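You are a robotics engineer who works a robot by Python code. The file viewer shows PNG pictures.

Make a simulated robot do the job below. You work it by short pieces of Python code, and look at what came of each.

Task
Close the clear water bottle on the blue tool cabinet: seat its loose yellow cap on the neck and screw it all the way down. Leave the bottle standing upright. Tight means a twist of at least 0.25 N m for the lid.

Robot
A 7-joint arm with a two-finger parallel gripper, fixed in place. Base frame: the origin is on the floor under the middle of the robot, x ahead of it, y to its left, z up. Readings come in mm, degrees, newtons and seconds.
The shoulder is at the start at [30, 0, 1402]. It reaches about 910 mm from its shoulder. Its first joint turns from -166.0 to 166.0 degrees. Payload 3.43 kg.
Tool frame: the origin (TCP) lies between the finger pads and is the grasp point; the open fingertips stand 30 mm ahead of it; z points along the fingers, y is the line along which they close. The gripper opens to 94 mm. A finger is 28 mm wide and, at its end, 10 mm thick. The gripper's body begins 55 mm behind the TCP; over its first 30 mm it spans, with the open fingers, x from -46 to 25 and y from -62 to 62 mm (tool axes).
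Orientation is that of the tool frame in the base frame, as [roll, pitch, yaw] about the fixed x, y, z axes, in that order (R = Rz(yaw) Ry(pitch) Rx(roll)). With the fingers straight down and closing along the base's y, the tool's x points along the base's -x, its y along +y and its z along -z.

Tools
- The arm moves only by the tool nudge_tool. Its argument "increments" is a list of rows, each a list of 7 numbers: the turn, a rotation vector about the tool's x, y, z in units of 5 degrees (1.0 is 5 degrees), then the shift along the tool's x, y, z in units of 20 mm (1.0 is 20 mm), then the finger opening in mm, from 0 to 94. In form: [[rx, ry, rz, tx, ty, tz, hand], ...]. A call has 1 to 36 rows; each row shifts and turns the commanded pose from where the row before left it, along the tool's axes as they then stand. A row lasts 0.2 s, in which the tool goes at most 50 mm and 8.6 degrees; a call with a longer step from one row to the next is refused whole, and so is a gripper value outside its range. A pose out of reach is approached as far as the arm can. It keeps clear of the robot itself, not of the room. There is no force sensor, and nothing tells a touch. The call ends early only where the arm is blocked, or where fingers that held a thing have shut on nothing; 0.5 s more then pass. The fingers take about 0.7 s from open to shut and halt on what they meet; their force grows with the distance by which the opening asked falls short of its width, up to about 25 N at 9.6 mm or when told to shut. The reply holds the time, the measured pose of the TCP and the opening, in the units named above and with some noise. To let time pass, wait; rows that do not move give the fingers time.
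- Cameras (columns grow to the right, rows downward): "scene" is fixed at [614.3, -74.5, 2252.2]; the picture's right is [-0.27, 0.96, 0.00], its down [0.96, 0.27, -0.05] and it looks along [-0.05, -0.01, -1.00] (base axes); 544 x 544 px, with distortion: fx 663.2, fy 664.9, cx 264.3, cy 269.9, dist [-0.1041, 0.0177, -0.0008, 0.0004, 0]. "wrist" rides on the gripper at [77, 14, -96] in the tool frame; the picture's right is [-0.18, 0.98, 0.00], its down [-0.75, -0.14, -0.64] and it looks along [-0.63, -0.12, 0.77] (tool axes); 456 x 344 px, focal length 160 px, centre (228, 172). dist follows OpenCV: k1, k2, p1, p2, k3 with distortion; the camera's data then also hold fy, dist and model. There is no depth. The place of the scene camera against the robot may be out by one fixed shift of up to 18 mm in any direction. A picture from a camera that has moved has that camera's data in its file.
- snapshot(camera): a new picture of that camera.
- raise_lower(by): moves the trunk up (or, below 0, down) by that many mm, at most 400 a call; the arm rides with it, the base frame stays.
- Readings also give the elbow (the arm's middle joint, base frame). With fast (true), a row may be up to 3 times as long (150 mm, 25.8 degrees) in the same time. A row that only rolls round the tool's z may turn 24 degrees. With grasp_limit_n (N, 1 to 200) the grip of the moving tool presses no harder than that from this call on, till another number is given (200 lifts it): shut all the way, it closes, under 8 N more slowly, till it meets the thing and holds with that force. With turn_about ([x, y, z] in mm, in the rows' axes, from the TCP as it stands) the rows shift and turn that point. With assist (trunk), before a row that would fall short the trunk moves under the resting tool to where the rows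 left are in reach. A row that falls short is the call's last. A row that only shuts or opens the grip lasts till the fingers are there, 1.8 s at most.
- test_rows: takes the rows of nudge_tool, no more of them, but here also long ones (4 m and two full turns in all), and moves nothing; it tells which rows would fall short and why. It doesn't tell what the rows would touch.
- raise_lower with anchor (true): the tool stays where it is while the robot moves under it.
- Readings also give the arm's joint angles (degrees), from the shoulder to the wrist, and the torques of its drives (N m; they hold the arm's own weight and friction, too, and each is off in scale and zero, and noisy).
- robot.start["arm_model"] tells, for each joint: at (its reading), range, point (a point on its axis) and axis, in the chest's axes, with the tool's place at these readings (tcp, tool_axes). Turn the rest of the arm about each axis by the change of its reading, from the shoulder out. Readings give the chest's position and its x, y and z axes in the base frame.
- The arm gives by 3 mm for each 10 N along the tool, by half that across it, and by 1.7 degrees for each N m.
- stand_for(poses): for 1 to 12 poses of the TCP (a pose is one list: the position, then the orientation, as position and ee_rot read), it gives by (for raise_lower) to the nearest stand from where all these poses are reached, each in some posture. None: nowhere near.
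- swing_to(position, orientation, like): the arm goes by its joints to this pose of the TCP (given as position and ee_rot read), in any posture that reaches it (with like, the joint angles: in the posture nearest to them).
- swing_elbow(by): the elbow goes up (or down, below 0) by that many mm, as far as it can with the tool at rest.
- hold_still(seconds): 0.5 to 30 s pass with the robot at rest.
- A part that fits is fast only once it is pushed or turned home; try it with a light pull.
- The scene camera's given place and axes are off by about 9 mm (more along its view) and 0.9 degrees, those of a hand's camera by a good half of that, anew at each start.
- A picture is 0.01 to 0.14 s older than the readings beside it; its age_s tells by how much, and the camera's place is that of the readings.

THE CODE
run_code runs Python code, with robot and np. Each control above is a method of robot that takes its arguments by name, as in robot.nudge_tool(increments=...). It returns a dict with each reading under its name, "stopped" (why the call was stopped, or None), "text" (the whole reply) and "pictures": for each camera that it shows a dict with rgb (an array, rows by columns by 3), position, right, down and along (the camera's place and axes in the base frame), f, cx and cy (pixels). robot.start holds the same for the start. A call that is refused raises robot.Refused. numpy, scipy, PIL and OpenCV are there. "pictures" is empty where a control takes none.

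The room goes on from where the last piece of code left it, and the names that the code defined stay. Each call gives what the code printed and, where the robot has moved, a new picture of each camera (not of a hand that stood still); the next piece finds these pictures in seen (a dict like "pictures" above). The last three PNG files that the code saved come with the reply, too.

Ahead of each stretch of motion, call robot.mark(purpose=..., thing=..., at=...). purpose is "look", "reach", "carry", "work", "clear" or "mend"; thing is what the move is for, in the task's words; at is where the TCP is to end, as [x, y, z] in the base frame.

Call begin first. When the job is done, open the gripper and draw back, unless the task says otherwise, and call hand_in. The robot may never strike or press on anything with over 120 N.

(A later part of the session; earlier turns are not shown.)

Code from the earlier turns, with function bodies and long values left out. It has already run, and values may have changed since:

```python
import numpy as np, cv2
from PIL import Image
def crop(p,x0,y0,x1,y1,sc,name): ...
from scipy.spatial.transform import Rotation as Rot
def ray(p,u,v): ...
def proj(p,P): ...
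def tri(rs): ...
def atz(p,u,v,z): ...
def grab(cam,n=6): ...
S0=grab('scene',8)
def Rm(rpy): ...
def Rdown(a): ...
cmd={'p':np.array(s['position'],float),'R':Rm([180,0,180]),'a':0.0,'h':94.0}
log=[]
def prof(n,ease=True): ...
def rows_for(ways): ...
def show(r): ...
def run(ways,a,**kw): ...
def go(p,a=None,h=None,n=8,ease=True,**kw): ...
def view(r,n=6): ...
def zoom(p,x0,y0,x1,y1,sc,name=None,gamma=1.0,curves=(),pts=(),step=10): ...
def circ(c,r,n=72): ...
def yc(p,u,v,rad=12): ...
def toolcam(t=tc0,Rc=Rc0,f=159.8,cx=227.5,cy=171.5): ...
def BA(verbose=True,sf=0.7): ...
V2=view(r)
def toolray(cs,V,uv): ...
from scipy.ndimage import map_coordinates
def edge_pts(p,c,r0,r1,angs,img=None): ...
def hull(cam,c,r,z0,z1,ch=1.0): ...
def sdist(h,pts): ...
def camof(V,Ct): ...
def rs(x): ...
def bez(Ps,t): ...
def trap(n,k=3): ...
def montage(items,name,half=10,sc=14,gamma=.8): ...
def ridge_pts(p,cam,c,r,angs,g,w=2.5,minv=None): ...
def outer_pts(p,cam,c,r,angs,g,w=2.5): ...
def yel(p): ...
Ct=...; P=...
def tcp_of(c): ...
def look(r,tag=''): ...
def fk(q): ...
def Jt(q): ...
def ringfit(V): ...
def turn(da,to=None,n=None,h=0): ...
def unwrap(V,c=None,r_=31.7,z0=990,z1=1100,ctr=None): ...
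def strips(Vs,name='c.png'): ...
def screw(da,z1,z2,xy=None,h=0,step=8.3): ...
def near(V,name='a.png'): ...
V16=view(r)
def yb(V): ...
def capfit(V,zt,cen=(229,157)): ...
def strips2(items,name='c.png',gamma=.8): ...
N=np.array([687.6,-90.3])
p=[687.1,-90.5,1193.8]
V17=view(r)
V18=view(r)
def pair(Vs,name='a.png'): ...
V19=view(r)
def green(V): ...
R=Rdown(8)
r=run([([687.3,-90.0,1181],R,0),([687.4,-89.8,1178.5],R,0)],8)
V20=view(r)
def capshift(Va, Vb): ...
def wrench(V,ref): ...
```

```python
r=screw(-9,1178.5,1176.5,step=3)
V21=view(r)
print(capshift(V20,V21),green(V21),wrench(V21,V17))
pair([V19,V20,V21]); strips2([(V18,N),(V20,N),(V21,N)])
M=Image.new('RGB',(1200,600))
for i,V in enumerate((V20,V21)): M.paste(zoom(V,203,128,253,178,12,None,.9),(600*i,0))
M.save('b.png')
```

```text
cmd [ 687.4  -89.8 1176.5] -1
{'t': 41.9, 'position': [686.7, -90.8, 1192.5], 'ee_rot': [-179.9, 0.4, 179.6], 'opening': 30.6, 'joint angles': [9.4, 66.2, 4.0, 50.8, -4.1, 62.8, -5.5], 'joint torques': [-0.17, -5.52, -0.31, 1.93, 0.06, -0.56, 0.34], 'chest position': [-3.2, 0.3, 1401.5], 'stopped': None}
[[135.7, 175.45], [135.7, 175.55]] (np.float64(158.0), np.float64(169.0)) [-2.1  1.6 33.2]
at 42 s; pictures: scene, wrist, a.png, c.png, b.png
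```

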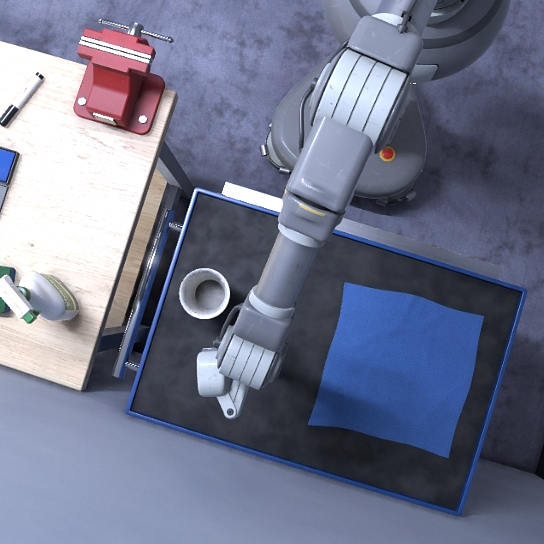

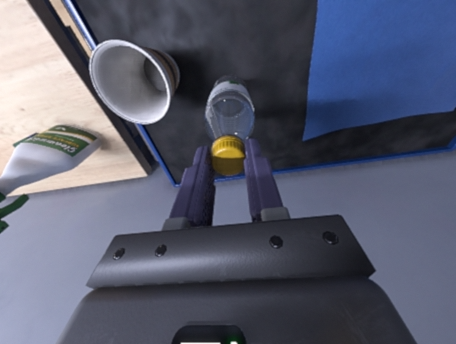

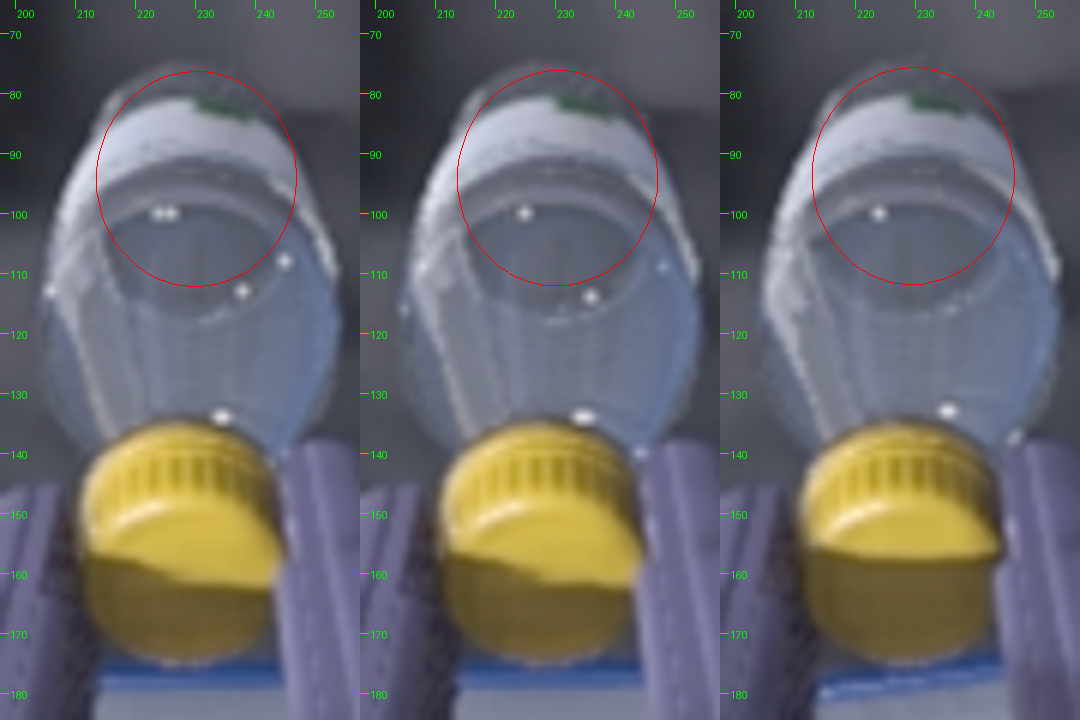

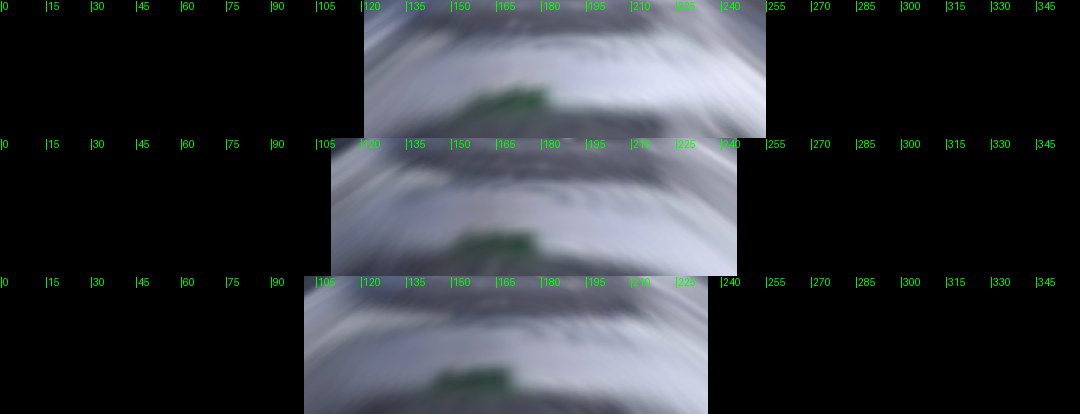

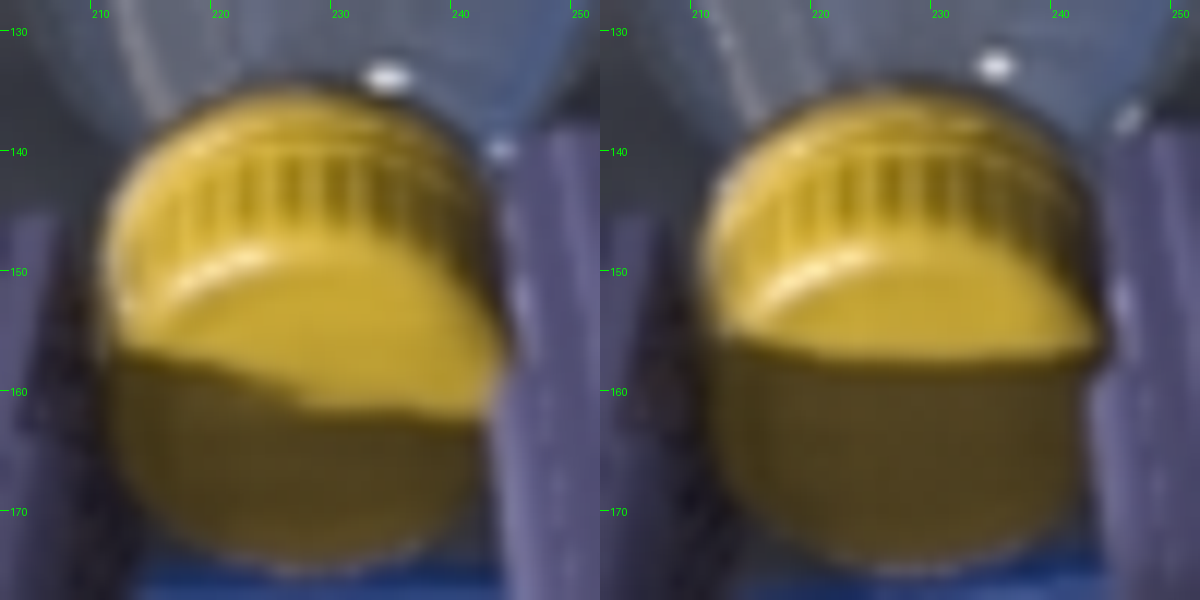

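```python
def avg(n=5):
    rs=[robot.hold_still(seconds=.5) for _ in range(n)]
    T=np.array([r['joint torques'] for r in rs]); print('t7',T[:,6],'mean',T.mean(0).round(3))
    print('yaw',[r['ee_rot'][2] for r in rs],'pos',np.mean([r['position'] for r in rs],0).round(1),np.std([r['position'] for r in rs],0).round(2)); return rs
rs=avg(4)
print([(round(c['a']),l['joint torques'][6],round((l['ee_rot'][2]-180-c['a']+180)%360-180,1)) for c,l in log])
```

```text
t7 [0.38 0.26 0.27 0.25] mean [ 0.052 -5.188 -0.382  1.448 -0.145 -0.522  0.29 ]
yaw [179.5, 179.4, 179.4, 179.4] pos [ 686.7  -90.9 1192.5] [0. 0. 0.]
[(-33, 0.02, 0.0), (-37, 0.15, -0.1), (-37, 0.11, 0.0), (-37, 0.13, 0.0), (26, 0.11, 0.0), (150, 0.03, 0.0), (165, 0.1, 0.1), (165, 0.02, 0.0), (165, 0.05, 0.1), (165, 0.01, 0.1), (75, 0.04, 0.1), (75, 0.05, 0.1), (-5, 0.14, 0.4), (-95, 0.16, 0.1), (-180, 0.16, 0.7), (20, 0.08, 0.1), (20, 0.05, 0.1), (20, 0.12, -0.1), (8, 0.31, 0.7), (8, 0.3, 0.5), (-1, 0.34, 0.6)]
at 44 s; pictures: scene, wrist
```

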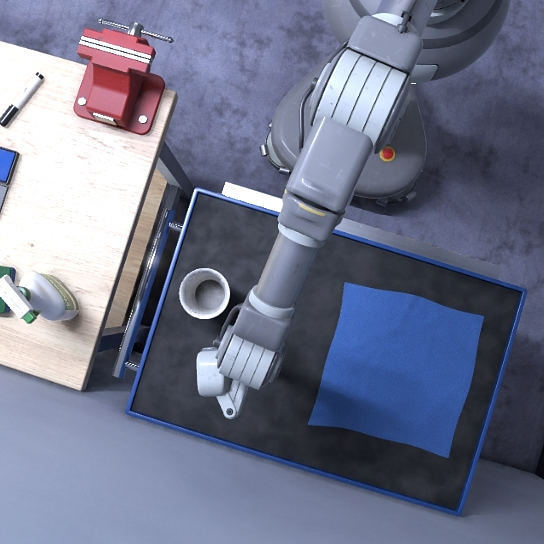

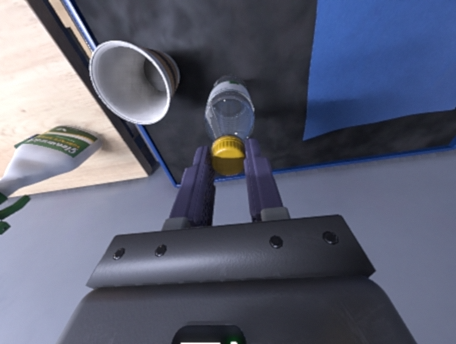

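```python
R=Rdown(-1)
r=run([([687.4,-89.9,1174],R,0),([687.4,-90.0,1171.5],R,0)],-1)
V22=view(r)
print(capshift(V21,V22),green(V22),wrench(V22,V17))
cs_=capshift(V21,V22)
if r['stopped'] is None and abs(cs_[1][0]-cs_[0][0])<.45 and abs(cs_[1][1]-cs_[0][1])<.45:
    r=screw(-10,1171.5,1171.0,step=5)
    V23=view(r)
    print(capshift(V22,V23),green(V23),wrench(V23,V17))
    pair([V21,V22,V23]); strips2([(V21,N),(V22,N),(V23,N)])
    M=Image.new('RGB',(1200,600))
    for i,V in enumerate((V22,V23)): M.paste(zoom(V,203,128,253,178,12,None,.9),(600*i,0))
    M.save('b.png')
```

```text
cmd [ 687.4  -90.  1171.5] -1
{'t': 44.5, 'position': [686.6, -91.1, 1192.5], 'ee_rot': [-179.9, 0.5, 179.3], 'opening': 30.7, 'joint angles': [9.4, 66.4, 3.9, 50.5, -4.0, 62.9, -5.3], 'joint torques': [-0.39, 1.27, -1.16, 4.03, -0.16, -0.65, 0.2], 'chest position': [-5.1, 2.6, 1402.1], 'stopped': None}
[[135.7, 175.55], [135.75, 175.5]] (np.float64(156.3), np.float64(169.0)) [-4.6  2.3 44. ]
cmd [ 687.4  -90.  1171. ] -11
{'t': 45.5, 'position': [686.6, -89.1, 1188.6], 'ee_rot': [179.9, 0.7, 169.8], 'opening': 30.7, 'joint angles': [8.7, 66.5, 2.1, 50.8, -2.2, 62.3, 3.3], 'joint torques': [-0.03, -3.03, -0.54, 2.84, 0.05, -0.55, 0.29], 'chest position': [-3.8, 0.6, 1402.1], 'stopped': None}
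[[135.75, 175.5], [137.7, 178.25]] (np.float64(150.7), np.float64(162.3)) [-2.6  2.1 37.1]
at 45 s; pictures: scene, wrist, a.png, c.png, b.png
```

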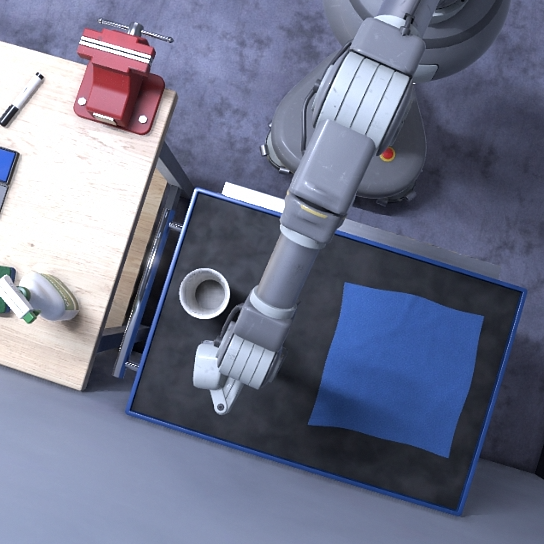

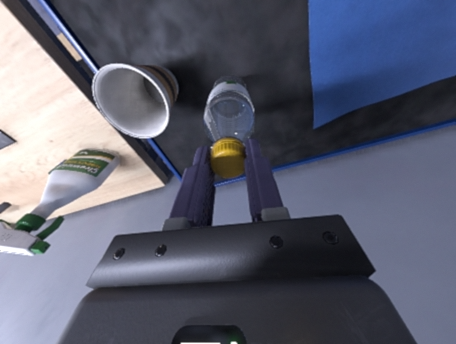

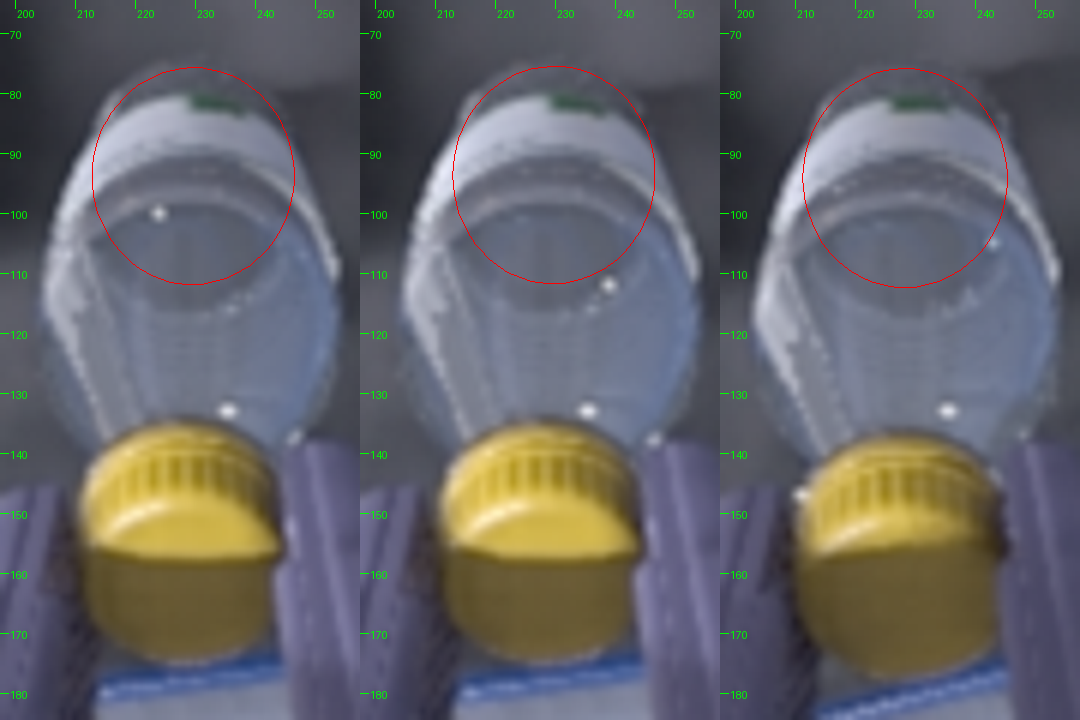

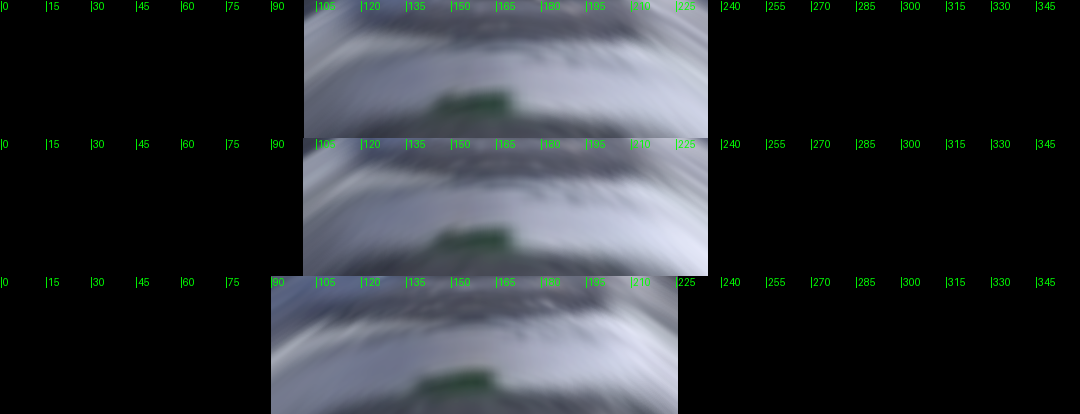

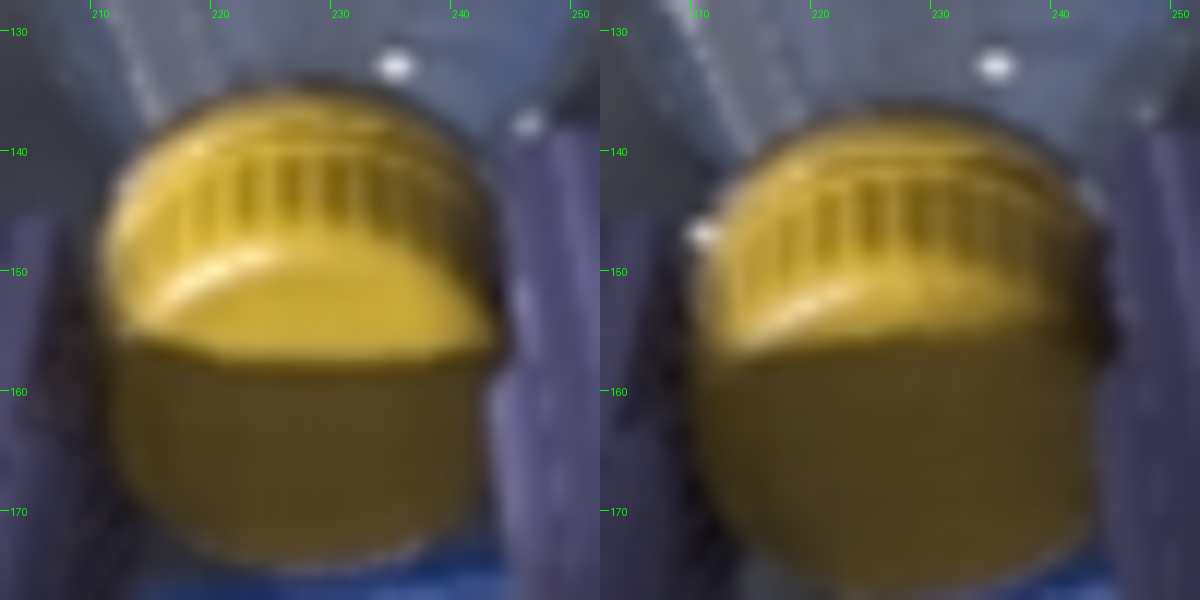

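```python
import matplotlib
def prof_cyl(V,ctr,r_,z0,z1,fun,th):
    T,Z=np.meshgrid(np.radians(th),np.linspace(z0,z1,12))
    Pt=np.stack([ctr[0]+r_*np.cos(T),ctr[1]+r_*np.sin(T),Z],-1); q=proj(Ct,Pt.reshape(-1,3))
    return map_coordinates(fun(V['rgbf']),[q[:,1],q[:,0]],order=3).reshape(T.shape).mean(0)
from scipy.ndimage import gaussian_filter1d
th=np.arange(-20,45,.2)
for nm,V in zip(range(17,24),(V17,V18,V19,V20,V21,V22,V23)):
    dz=-3.8 if nm==23 else 0
    pr=prof_cyl(V,(0,-.3),15.3,22.5+dz,27+dz,lambda a:a[...,1],th); pr=pr-gaussian_filter1d(pr,25); w=np.hanning(len(th))
    best=max(range(26,40),key=lambda k:abs((pr*w*np.exp(-1j*k*np.radians(th))).sum()))
    k=32; ph=-np.degrees(np.angle((pr*w*np.exp(-1j*k*np.radians(th-12))).sum()))/k
    # label: left edge of bottle and green block, in pixels
    a=V['rgbf']; g=np.clip(a[78:90,215:245,1]-(a[78:90,215:245,0]+a[78:90,215:245,2])/2,0,None).sum(0); ug=(g*np.arange(215,245)).sum()/g.sum()
    uu=np.arange(203,216,.05); le=np.mean([uu[np.argmax(np.gradient(map_coordinates(a[...,1],[uu*0+v,uu],order=3)))] for v in range(94,108)])
    uu=np.arange(244,258,.05); re=np.median([uu[np.argmin(np.gradient(map_coordinates(a[...,1],[uu*0+v,uu],order=3)))] for v in range(100,102)])
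    print(nm,'ribs',best,'phase',round(ph,1),'green u',round(ug,2),'edges',round(le,2),round(re,2),'label angle',round(np.degrees(np.arcsin((ug-(le+re)/2)/22.2)),1),'yaw',V['r']['ee_rot'][2])
```

```text
Traceback (most recent call last):
  File "code39", line 2, in <module>
    import matplotlib
ModuleNotFoundError: No module named 'matplotlib'
at 45 s; pictures: none, as the robot has not moved
```

```python
def prof_cyl(V,ctr,r_,z0,z1,fun,th):
    T,Z=np.meshgrid(np.radians(th),np.linspace(z0,z1,12))
    Pt=np.stack([ctr[0]+r_*np.cos(T),ctr[1]+r_*np.sin(T),Z],-1); q=proj(Ct,Pt.reshape(-1,3))
    return map_coordinates(fun(V['rgbf']),[q[:,1],q[:,0]],order=3).reshape(T.shape).mean(0)
from scipy.ndimage import gaussian_filter1d
th=np.arange(-20,45,.2)
for nm,V in zip(range(17,24),(V17,V18,V19,V20,V21,V22,V23)):
    dz=-3.8 if nm==23 else 0
    pr=prof_cyl(V,(0,-.3),15.3,22.5+dz,27+dz,lambda a:a[...,1],th); pr=pr-gaussian_filter1d(pr,25); w=np.hanning(len(th))
    best=max(range(26,40),key=lambda k:abs((pr*w*np.exp(-1j*k*np.radians(th))).sum()))
    k=32; ph=-np.degrees(np.angle((pr*w*np.exp(-1j*k*np.radians(th-12))).sum()))/k
    a=V['rgbf']; g=np.clip(a[78:90,215:245,1]-(a[78:90,215:245,0]+a[78:90,215:245,2])/2,0,None).sum(0); ug=(g*np.arange(215,245)).sum()/g.sum()
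    uu=np.arange(203,216,.05); le=np.mean([uu[np.argmax(np.gradient(map_coordinates(a[...,1],[uu*0+v,uu],order=3)))] for v in range(94,108)])
    uu=np.arange(244,258,.05); re=np.median([uu[np.argmin(np.gradient(map_coordinates(a[...,1],[uu*0+v,uu],order=3)))] for v in range(100,102)])
    print(nm,'ribs',best,'phase',round(ph,1),'green u',round(ug,2),'edges',round(le,2),round(re,2),'label angle',round(np.degrees(np.arcsin((ug-(le+re)/2)/22.2)),1),'yaw',V['r']['ee_rot'][2])
```

```text
17 ribs 31 phase 1.0 green u 234.96 edges 207.57 249.85 label angle 16.4 yaw -159.9
18 ribs 31 phase 0.9 green u 234.75 edges 207.41 250.13 label angle 15.6 yaw -160.1
19 ribs 31 phase 0.9 green u 233.73 edges 207.38 250.23 label angle 12.8 yaw -171.3
20 ribs 31 phase 0.9 green u 233.9 edges 207.75 250.65 label angle 12.2 yaw -171.5
21 ribs 31 phase 0.8 green u 232.6 edges 207.34 250.78 label angle 9.2 yaw 179.6
22 ribs 31 phase 0.6 green u 232.58 edges 207.4 250.78 label angle 9.0 yaw 179.3
23 ribs 31 phase -3.9 green u 229.77 edges 206.91 250.45 label angle 2.8 yaw 169.8
at 45 s; pictures: none, as the robot has not moved
```

```python
rs=avg(2)
```

```text
t7 [0.27 0.2 ] mean [-0.03  -3.48  -0.32   2.81  -0.15  -0.515  0.235]
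yaw [169.8, 169.7] pos [ 686.5  -89.4 1188.6] [0. 0. 0.]
at 46 s; pictures: scene, wrist
```

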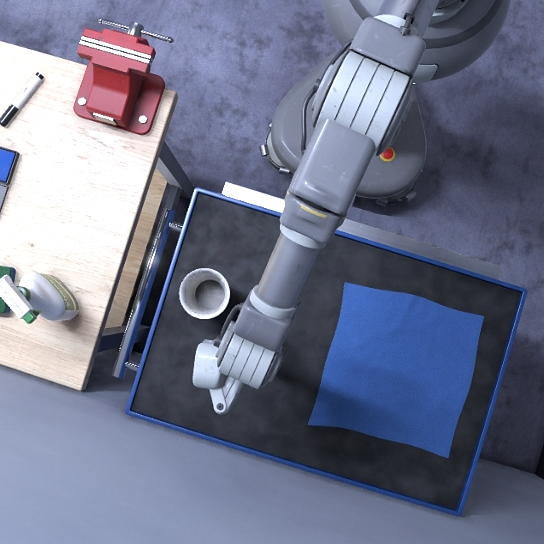

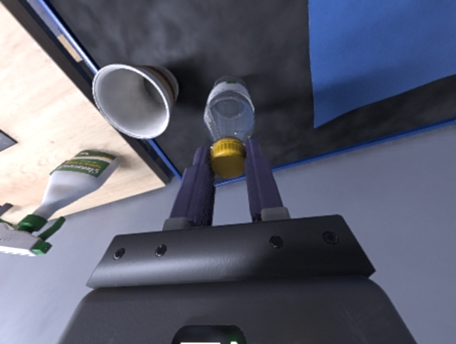

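```python
st=np.cumsum([1,2,2,2,2,1.5,1,.7,.5]); ways=[]
for d in st:
    t=d/st[-1]; ways.append(([687.4,-90.0,1171.0],Rot.from_euler('y',.7*t,degrees=True).as_matrix()@Rdown(-11-d),0))
r=run(ways,-11-st[-1])
V24=view(r)
print(capshift(V23,V24),green(V24),wrench(V24,V17))
def rel(V,dz):
    pr=prof_cyl(V,(0,-.3),15.3,22.5+dz,27+dz,lambda a:a[...,1],th); pr=pr-gaussian_filter1d(pr,25); w=np.hanning(len(th))
    ph=-np.degrees(np.angle((pr*w*np.exp(-1j*32*np.radians(th-12))).sum()))/32
    a=V['rgbf']; g=np.clip(a[78:90,215:245,1]-(a[78:90,215:245,0]+a[78:90,215:245,2])/2,0,None).sum(0); ug=(g*np.arange(215,245)).sum()/g.sum()
    uu=np.arange(203,216,.05); le=np.mean([uu[np.argmax(np.gradient(map_coordinates(a[...,1],[uu*0+v,uu],order=3)))] for v in range(94,108)])
    return round(ph,1),round(ug,2),round(le,2),round(np.degrees(np.arcsin((ug-le-21.75)/22.2)),1)
print(rel(V23,-3.8),rel(V24,-3.8))
pair([V22,V23,V24]); strips2([(V23,N),(V24,N)])
M=Image.new('RGB',(1200,600))
for i,V in enumerate((V23,V24)): M.paste(zoom(V,203,132,253,182,12,None,.8),(600*i,0))
M.save('b.png')
```

```text
cmd [ 687.4  -90.  1171. ] -23.7
{'t': 48.4, 'position': [688.2, -90.0, 1188.7], 'ee_rot': [179.9, 0.2, 157.4], 'opening': 30.7, 'joint angles': [7.7, 67.1, -0.3, 49.5, 0.3, 63.4, 14.7], 'joint torques': [0.36, -2.92, -0.18, 3.77, 0.07, 0.48, 0.38], 'chest position': [-2.8, 0.3, 1403.6], 'stopped': None}
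[[137.7, 178.25], [137.65, 178.6]] (np.float64(140.0), np.float64(152.7)) [ 1.7  1.9 35.5]
(np.float64(-3.9), np.float64(229.77), np.float64(206.91), np.float64(2.9)) (np.float64(-5.1), np.float64(228.99), np.float64(207.54), np.float64(-0.8))
at 48 s; pictures: scene, wrist, a.png, c.png, b.png
```

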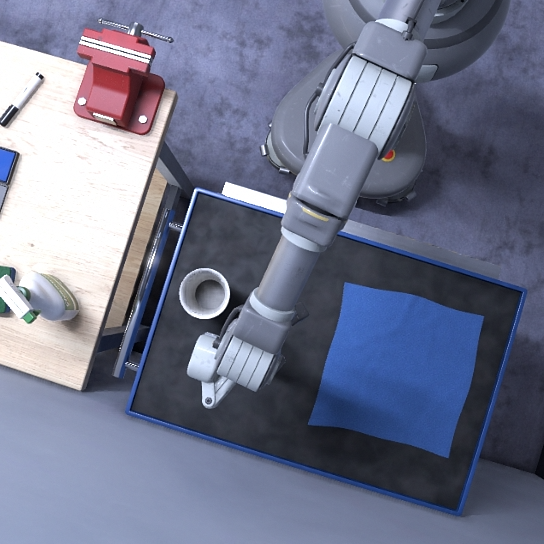

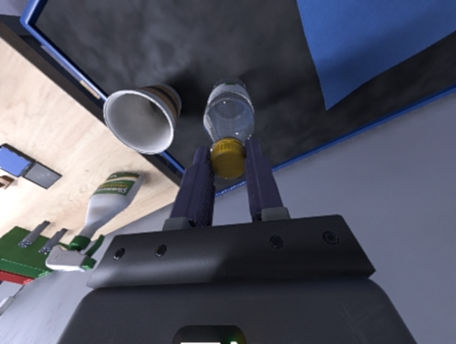

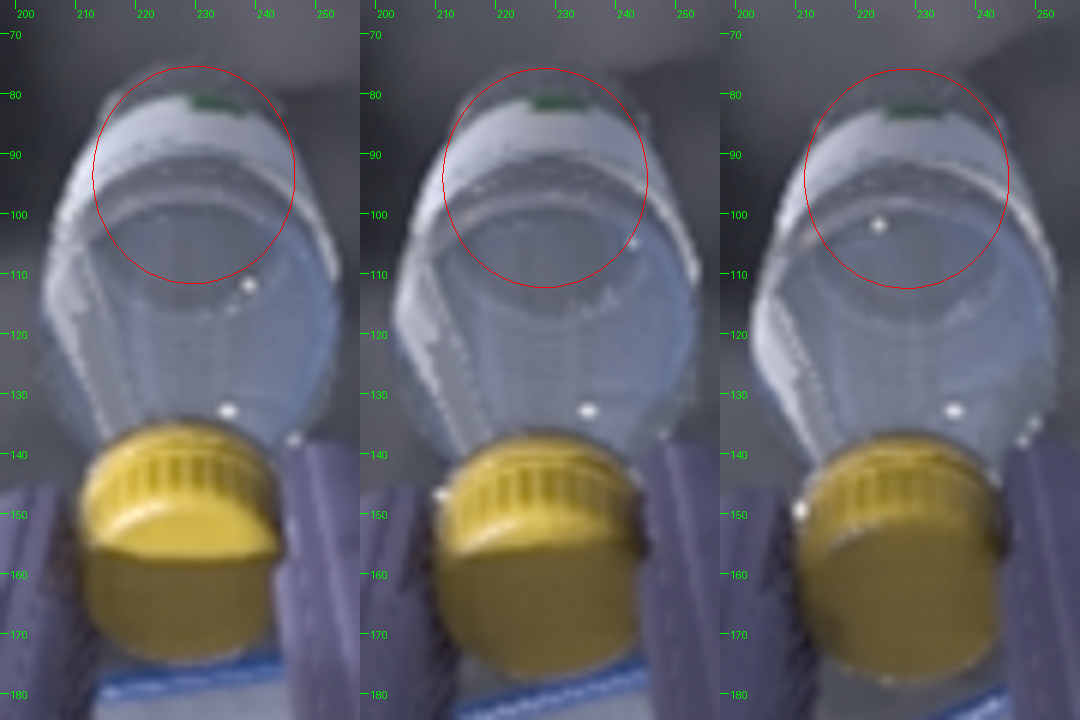

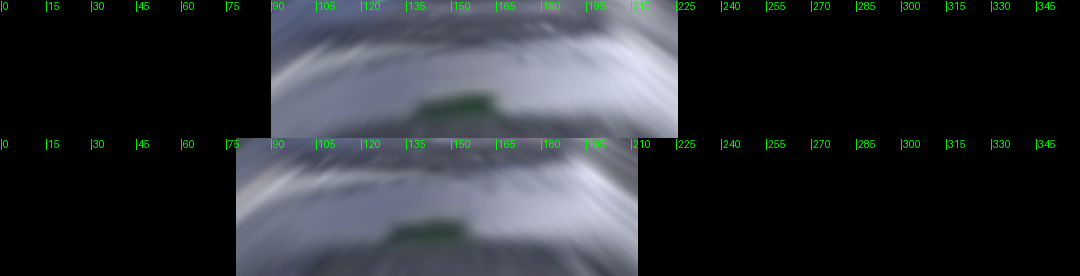

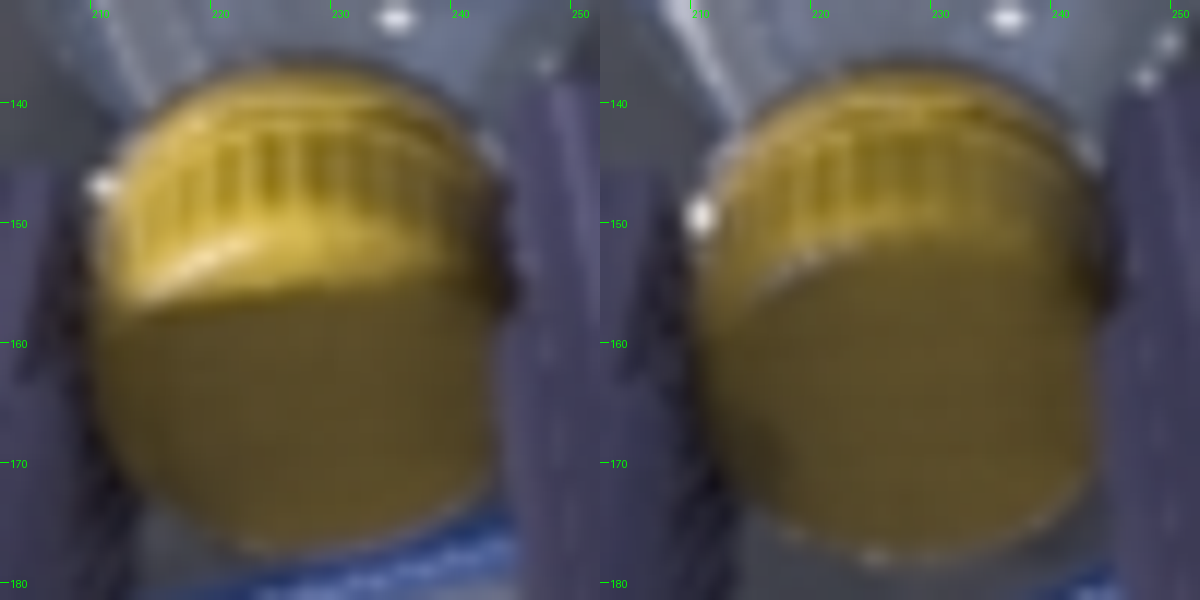

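```python
robot.mark(purpose='work',thing='yellow cap',at=[687.8,-90,1193])
a0=cmd['a']; ways=[]
for z,t in ((1174,.85),(1179,.55),(1185,.25),(1190,0),(1193,0),(1194,0)):
    ways.append(([687.4,-90.0,z],Rot.from_euler('y',.7*t,degrees=True).as_matrix()@Rdown(a0),0))
r=run(ways,a0)
V25=view(r)
print(capshift(V24,V25),green(V25),wrench(V25,V17),rel(V25,-3.8))
pair([V24,V25])
```

```text
cmd [ 687.4  -90.  1194. ] -23.7
{'t': 50.9, 'position': [687.1, -91.2, 1193.9], 'ee_rot': [-179.9, 0.0, 156.5], 'opening': 30.7, 'joint angles': [7.6, 65.5, -0.6, 51.7, 0.4, 62.8, 15.5], 'joint torques': [-0.23, -29.87, 0.08, -9.86, 0.0, 0.03, 0.09], 'chest position': [0.3, 0.4, 1401.9], 'stopped': None}
[[137.65, 178.6], [137.65, 178.55]] (np.float64(141.7), np.float64(155.3)) [-1.1  1.5 -4.1] (np.float64(-5.3), np.float64(229.24), np.float64(207.59), np.float64(-0.3))
at 51 s; pictures: scene, wrist, a.png
```

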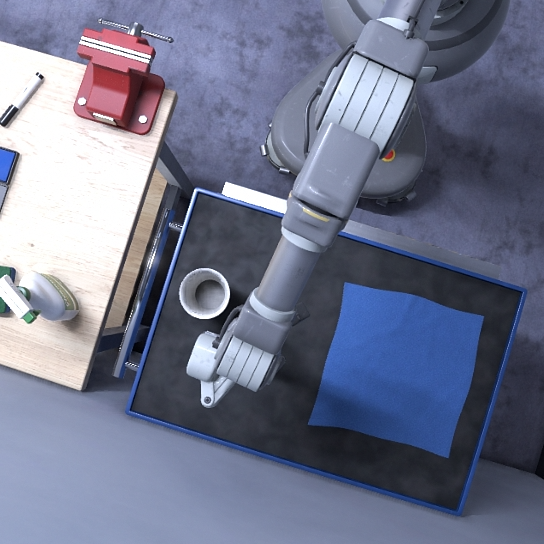

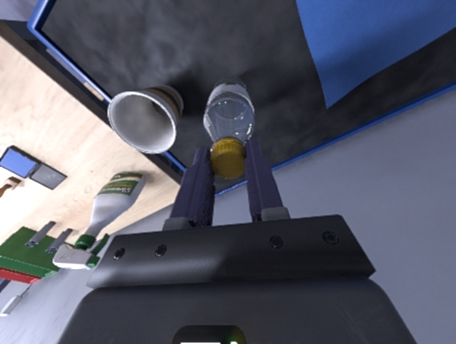

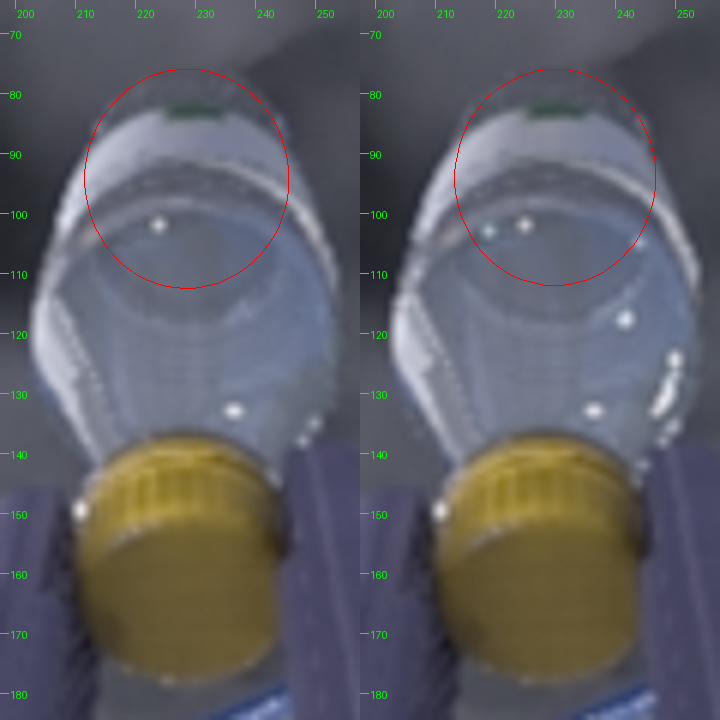

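```python
robot.mark(purpose='carry',thing='clear water bottle',at=[686.5,-91,1189])
a0=cmd['a']; a1=a0+47; ts=trap(8,3)
zs=[1194,1194,1194,1193.7,1193.3,1192.8,1192.2,1191.4]
ways=[([687.4-1.0*t,-90-1.0*t,z],Rdown(a0+47*t),0) for t,z in zip(ts,zs)]
ways+=[([686.4,-91,1190.2],Rdown(a1),0),([686.4,-91,1189.0],Rdown(a1),0),([686.4,-91,1188.3],Rdown(a1),0)]
r=run(ways,a1)
V26=view(r)
print(capshift(V25,V26),green(V26),wrench(V26,V17),rel(V26,-3.8))
pair([V25,V26]); strips2([(V2,np.array([684.4,-93.15])),(V26,N)])
```

```text
cmd [ 686.4  -91.  1188.3] 23.3
{'t': 53.3, 'position': [686.1, -91.4, 1189.0], 'ee_rot': [-179.9, 0.0, -156.5], 'opening': 30.7, 'joint angles': [11.3, 65.8, 8.2, 52.2, -8.5, 62.4, -27.5], 'joint torques': [0.09, -28.69, 1.5, -9.77, 0.07, -0.04, 0.08], 'chest position': [0.2, 0.4, 1401.9], 'stopped': None}
[[137.65, 178.55], [137.5, 178.35]] (np.float64(188.0), np.float64(201.7)) [-2.2  1.1 -2. ] (np.float64(-5.3), np.float64(229.42), np.float64(207.96), np.float64(-0.7))
at 53 s; pictures: scene, wrist, a.png, c.png
```

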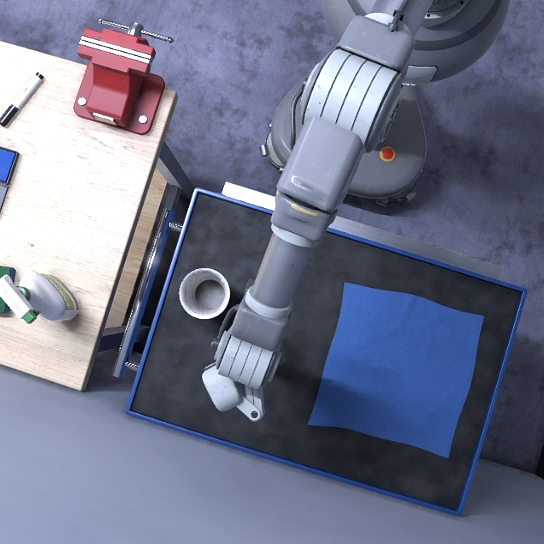

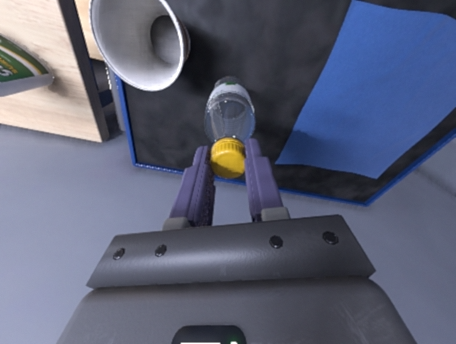

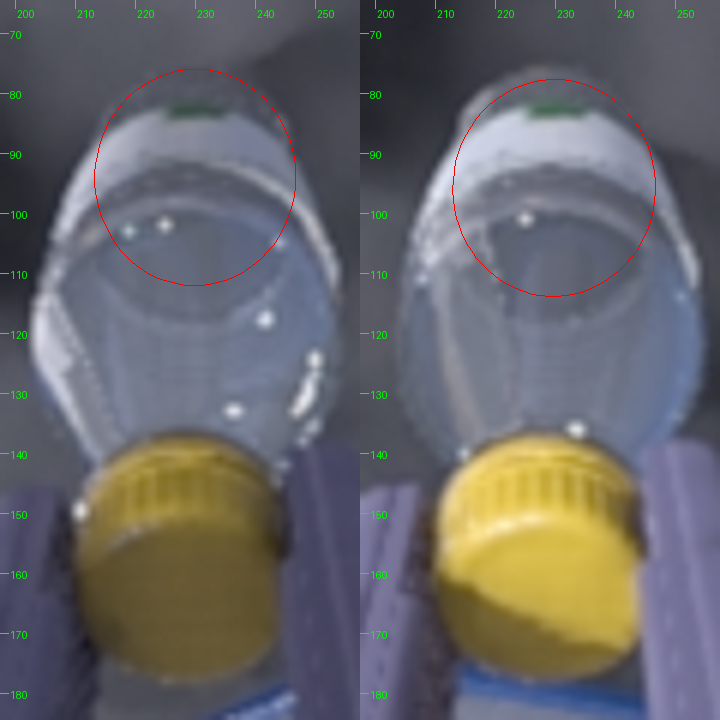

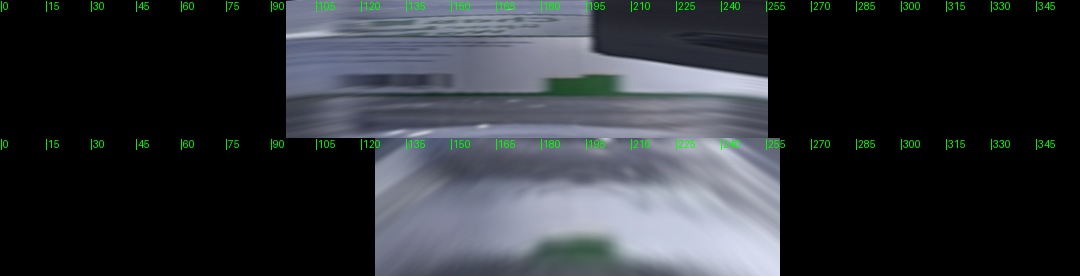

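```python
robot.mark(purpose='clear',thing='clear water bottle',at=[590,-125,1290])
R=Rdown(a1); p=[686.4,-91,1187.4]
Ps=[p,[686.4,-91,1250],[670,-97,1290],[590,-125,1290]]
ways=[(p,R,0),(p,R,80)]+[(bez(Ps,t),R,80) for t in prof(8)]
r=run(ways,a1)
V27=view(r); S27=grab('scene')
c=camof(V27,Ct)
zoom(V27,0,0,456,344,2.5,'b.png',.8,step=20,curves=[proj(c,circ(P['cup'],45.5))])
zoom(V27,195,100,275,200,10,'a.png',.8)
M=Image.new('RGB',(1170,630))
for i,V in enumerate((S0,S27)): M.paste(zoom(V,165,240,295,380,4.5,None,.8),(585*i,0))
M.save('c.png')
```

```text
cmd [ 590. -125. 1290.] 23.3
{'t': 57.2, 'position': [590.7, -126.7, 1290.0], 'ee_rot': [-180.0, -0.1, -156.5], 'opening': 80.6, 'joint angles': [18.3, 42.4, 8.9, 81.0, -7.1, 57.2, -31.3], 'joint torques': [-0.57, -22.23, 1.18, -8.49, -0.06, -0.19, 0.11], 'chest position': [-0.2, 0.4, 1401.9], 'stopped': None}
at 57 s; pictures: scene, wrist, b.png, a.png, c.png
```

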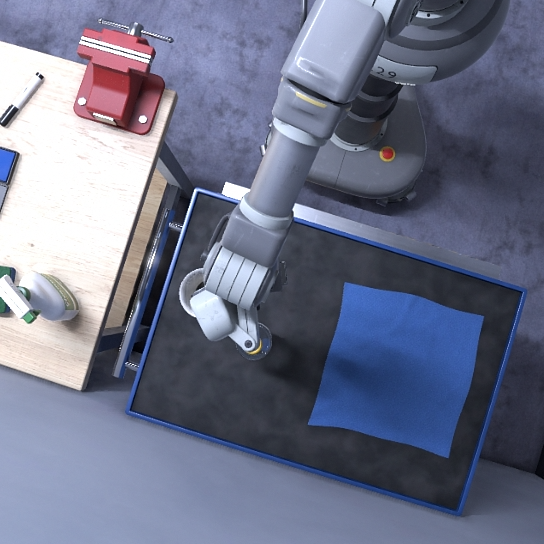

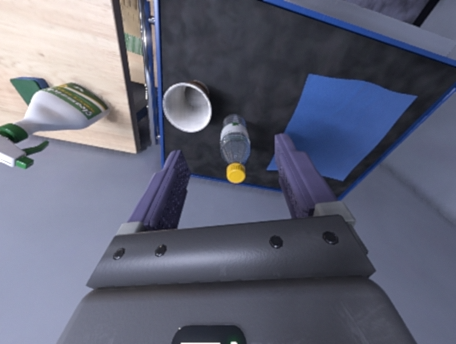

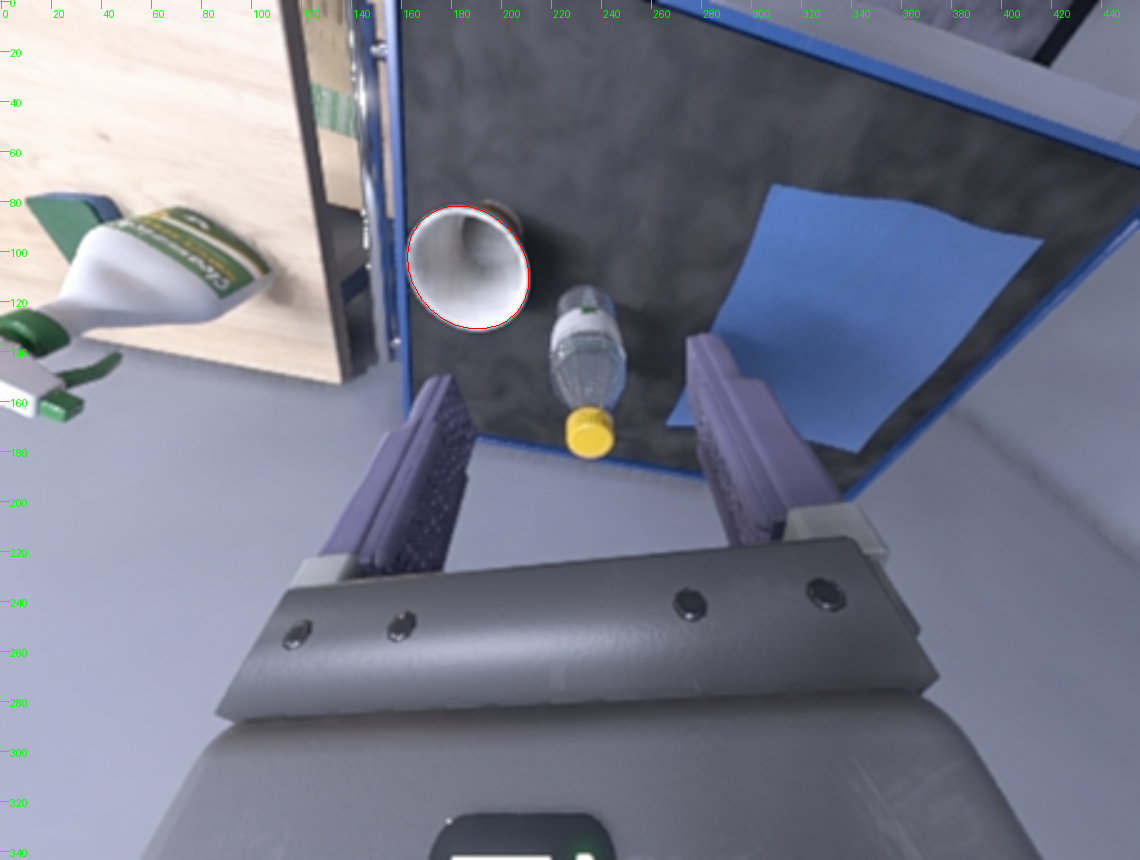

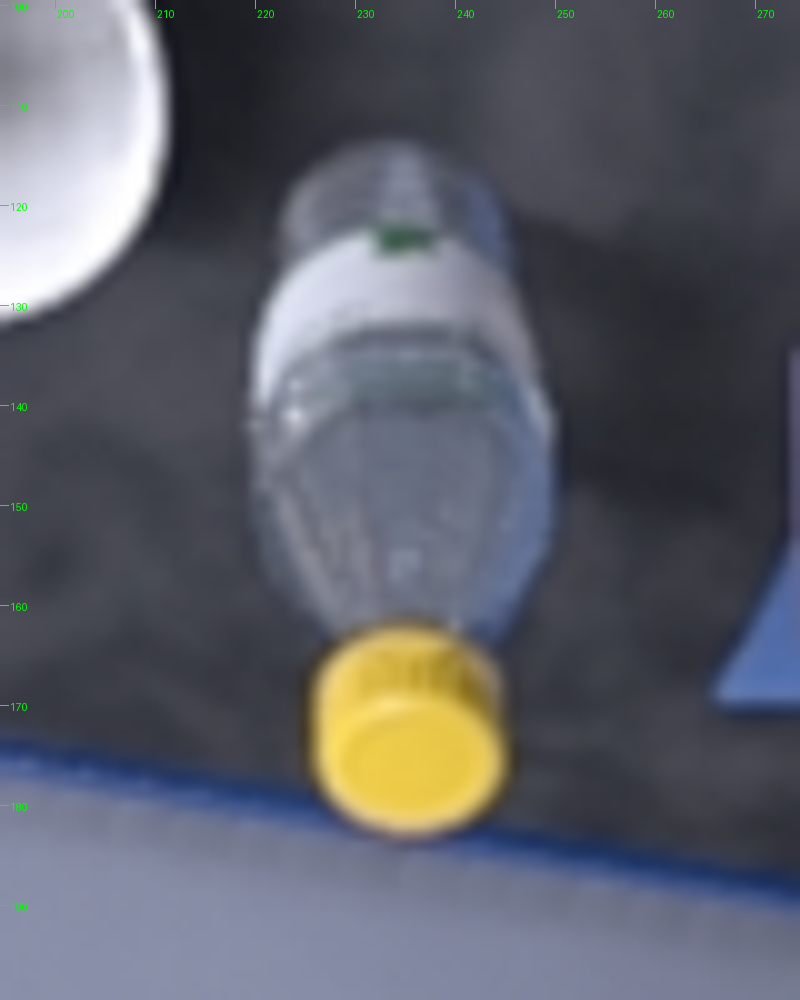

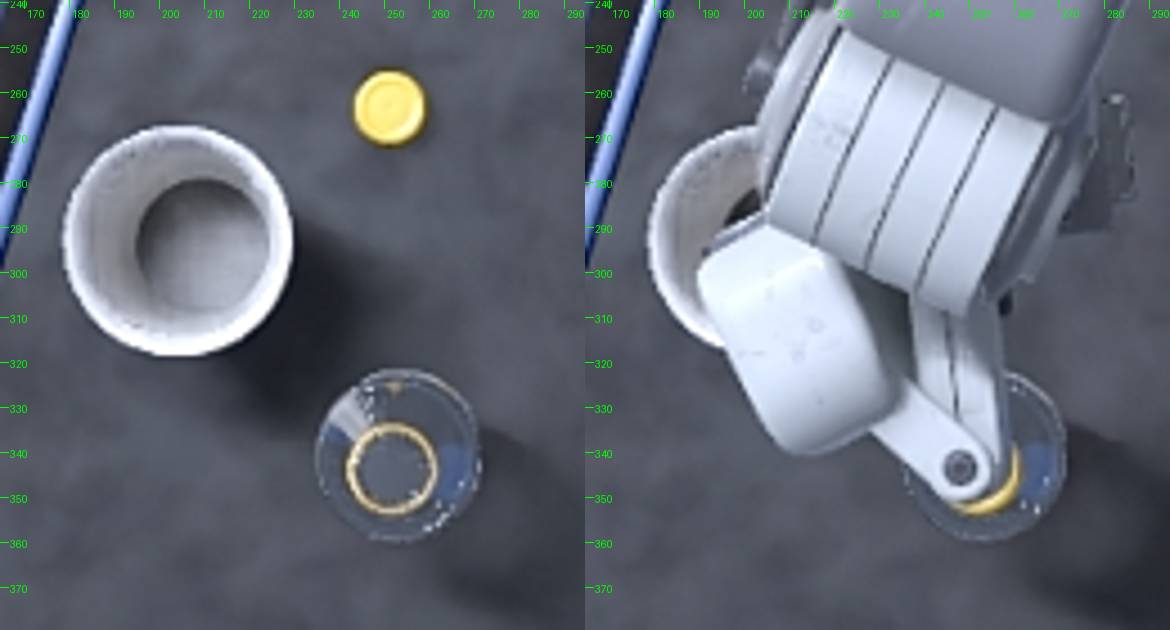

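Request:
hand_in()

```text
Handed in.
```

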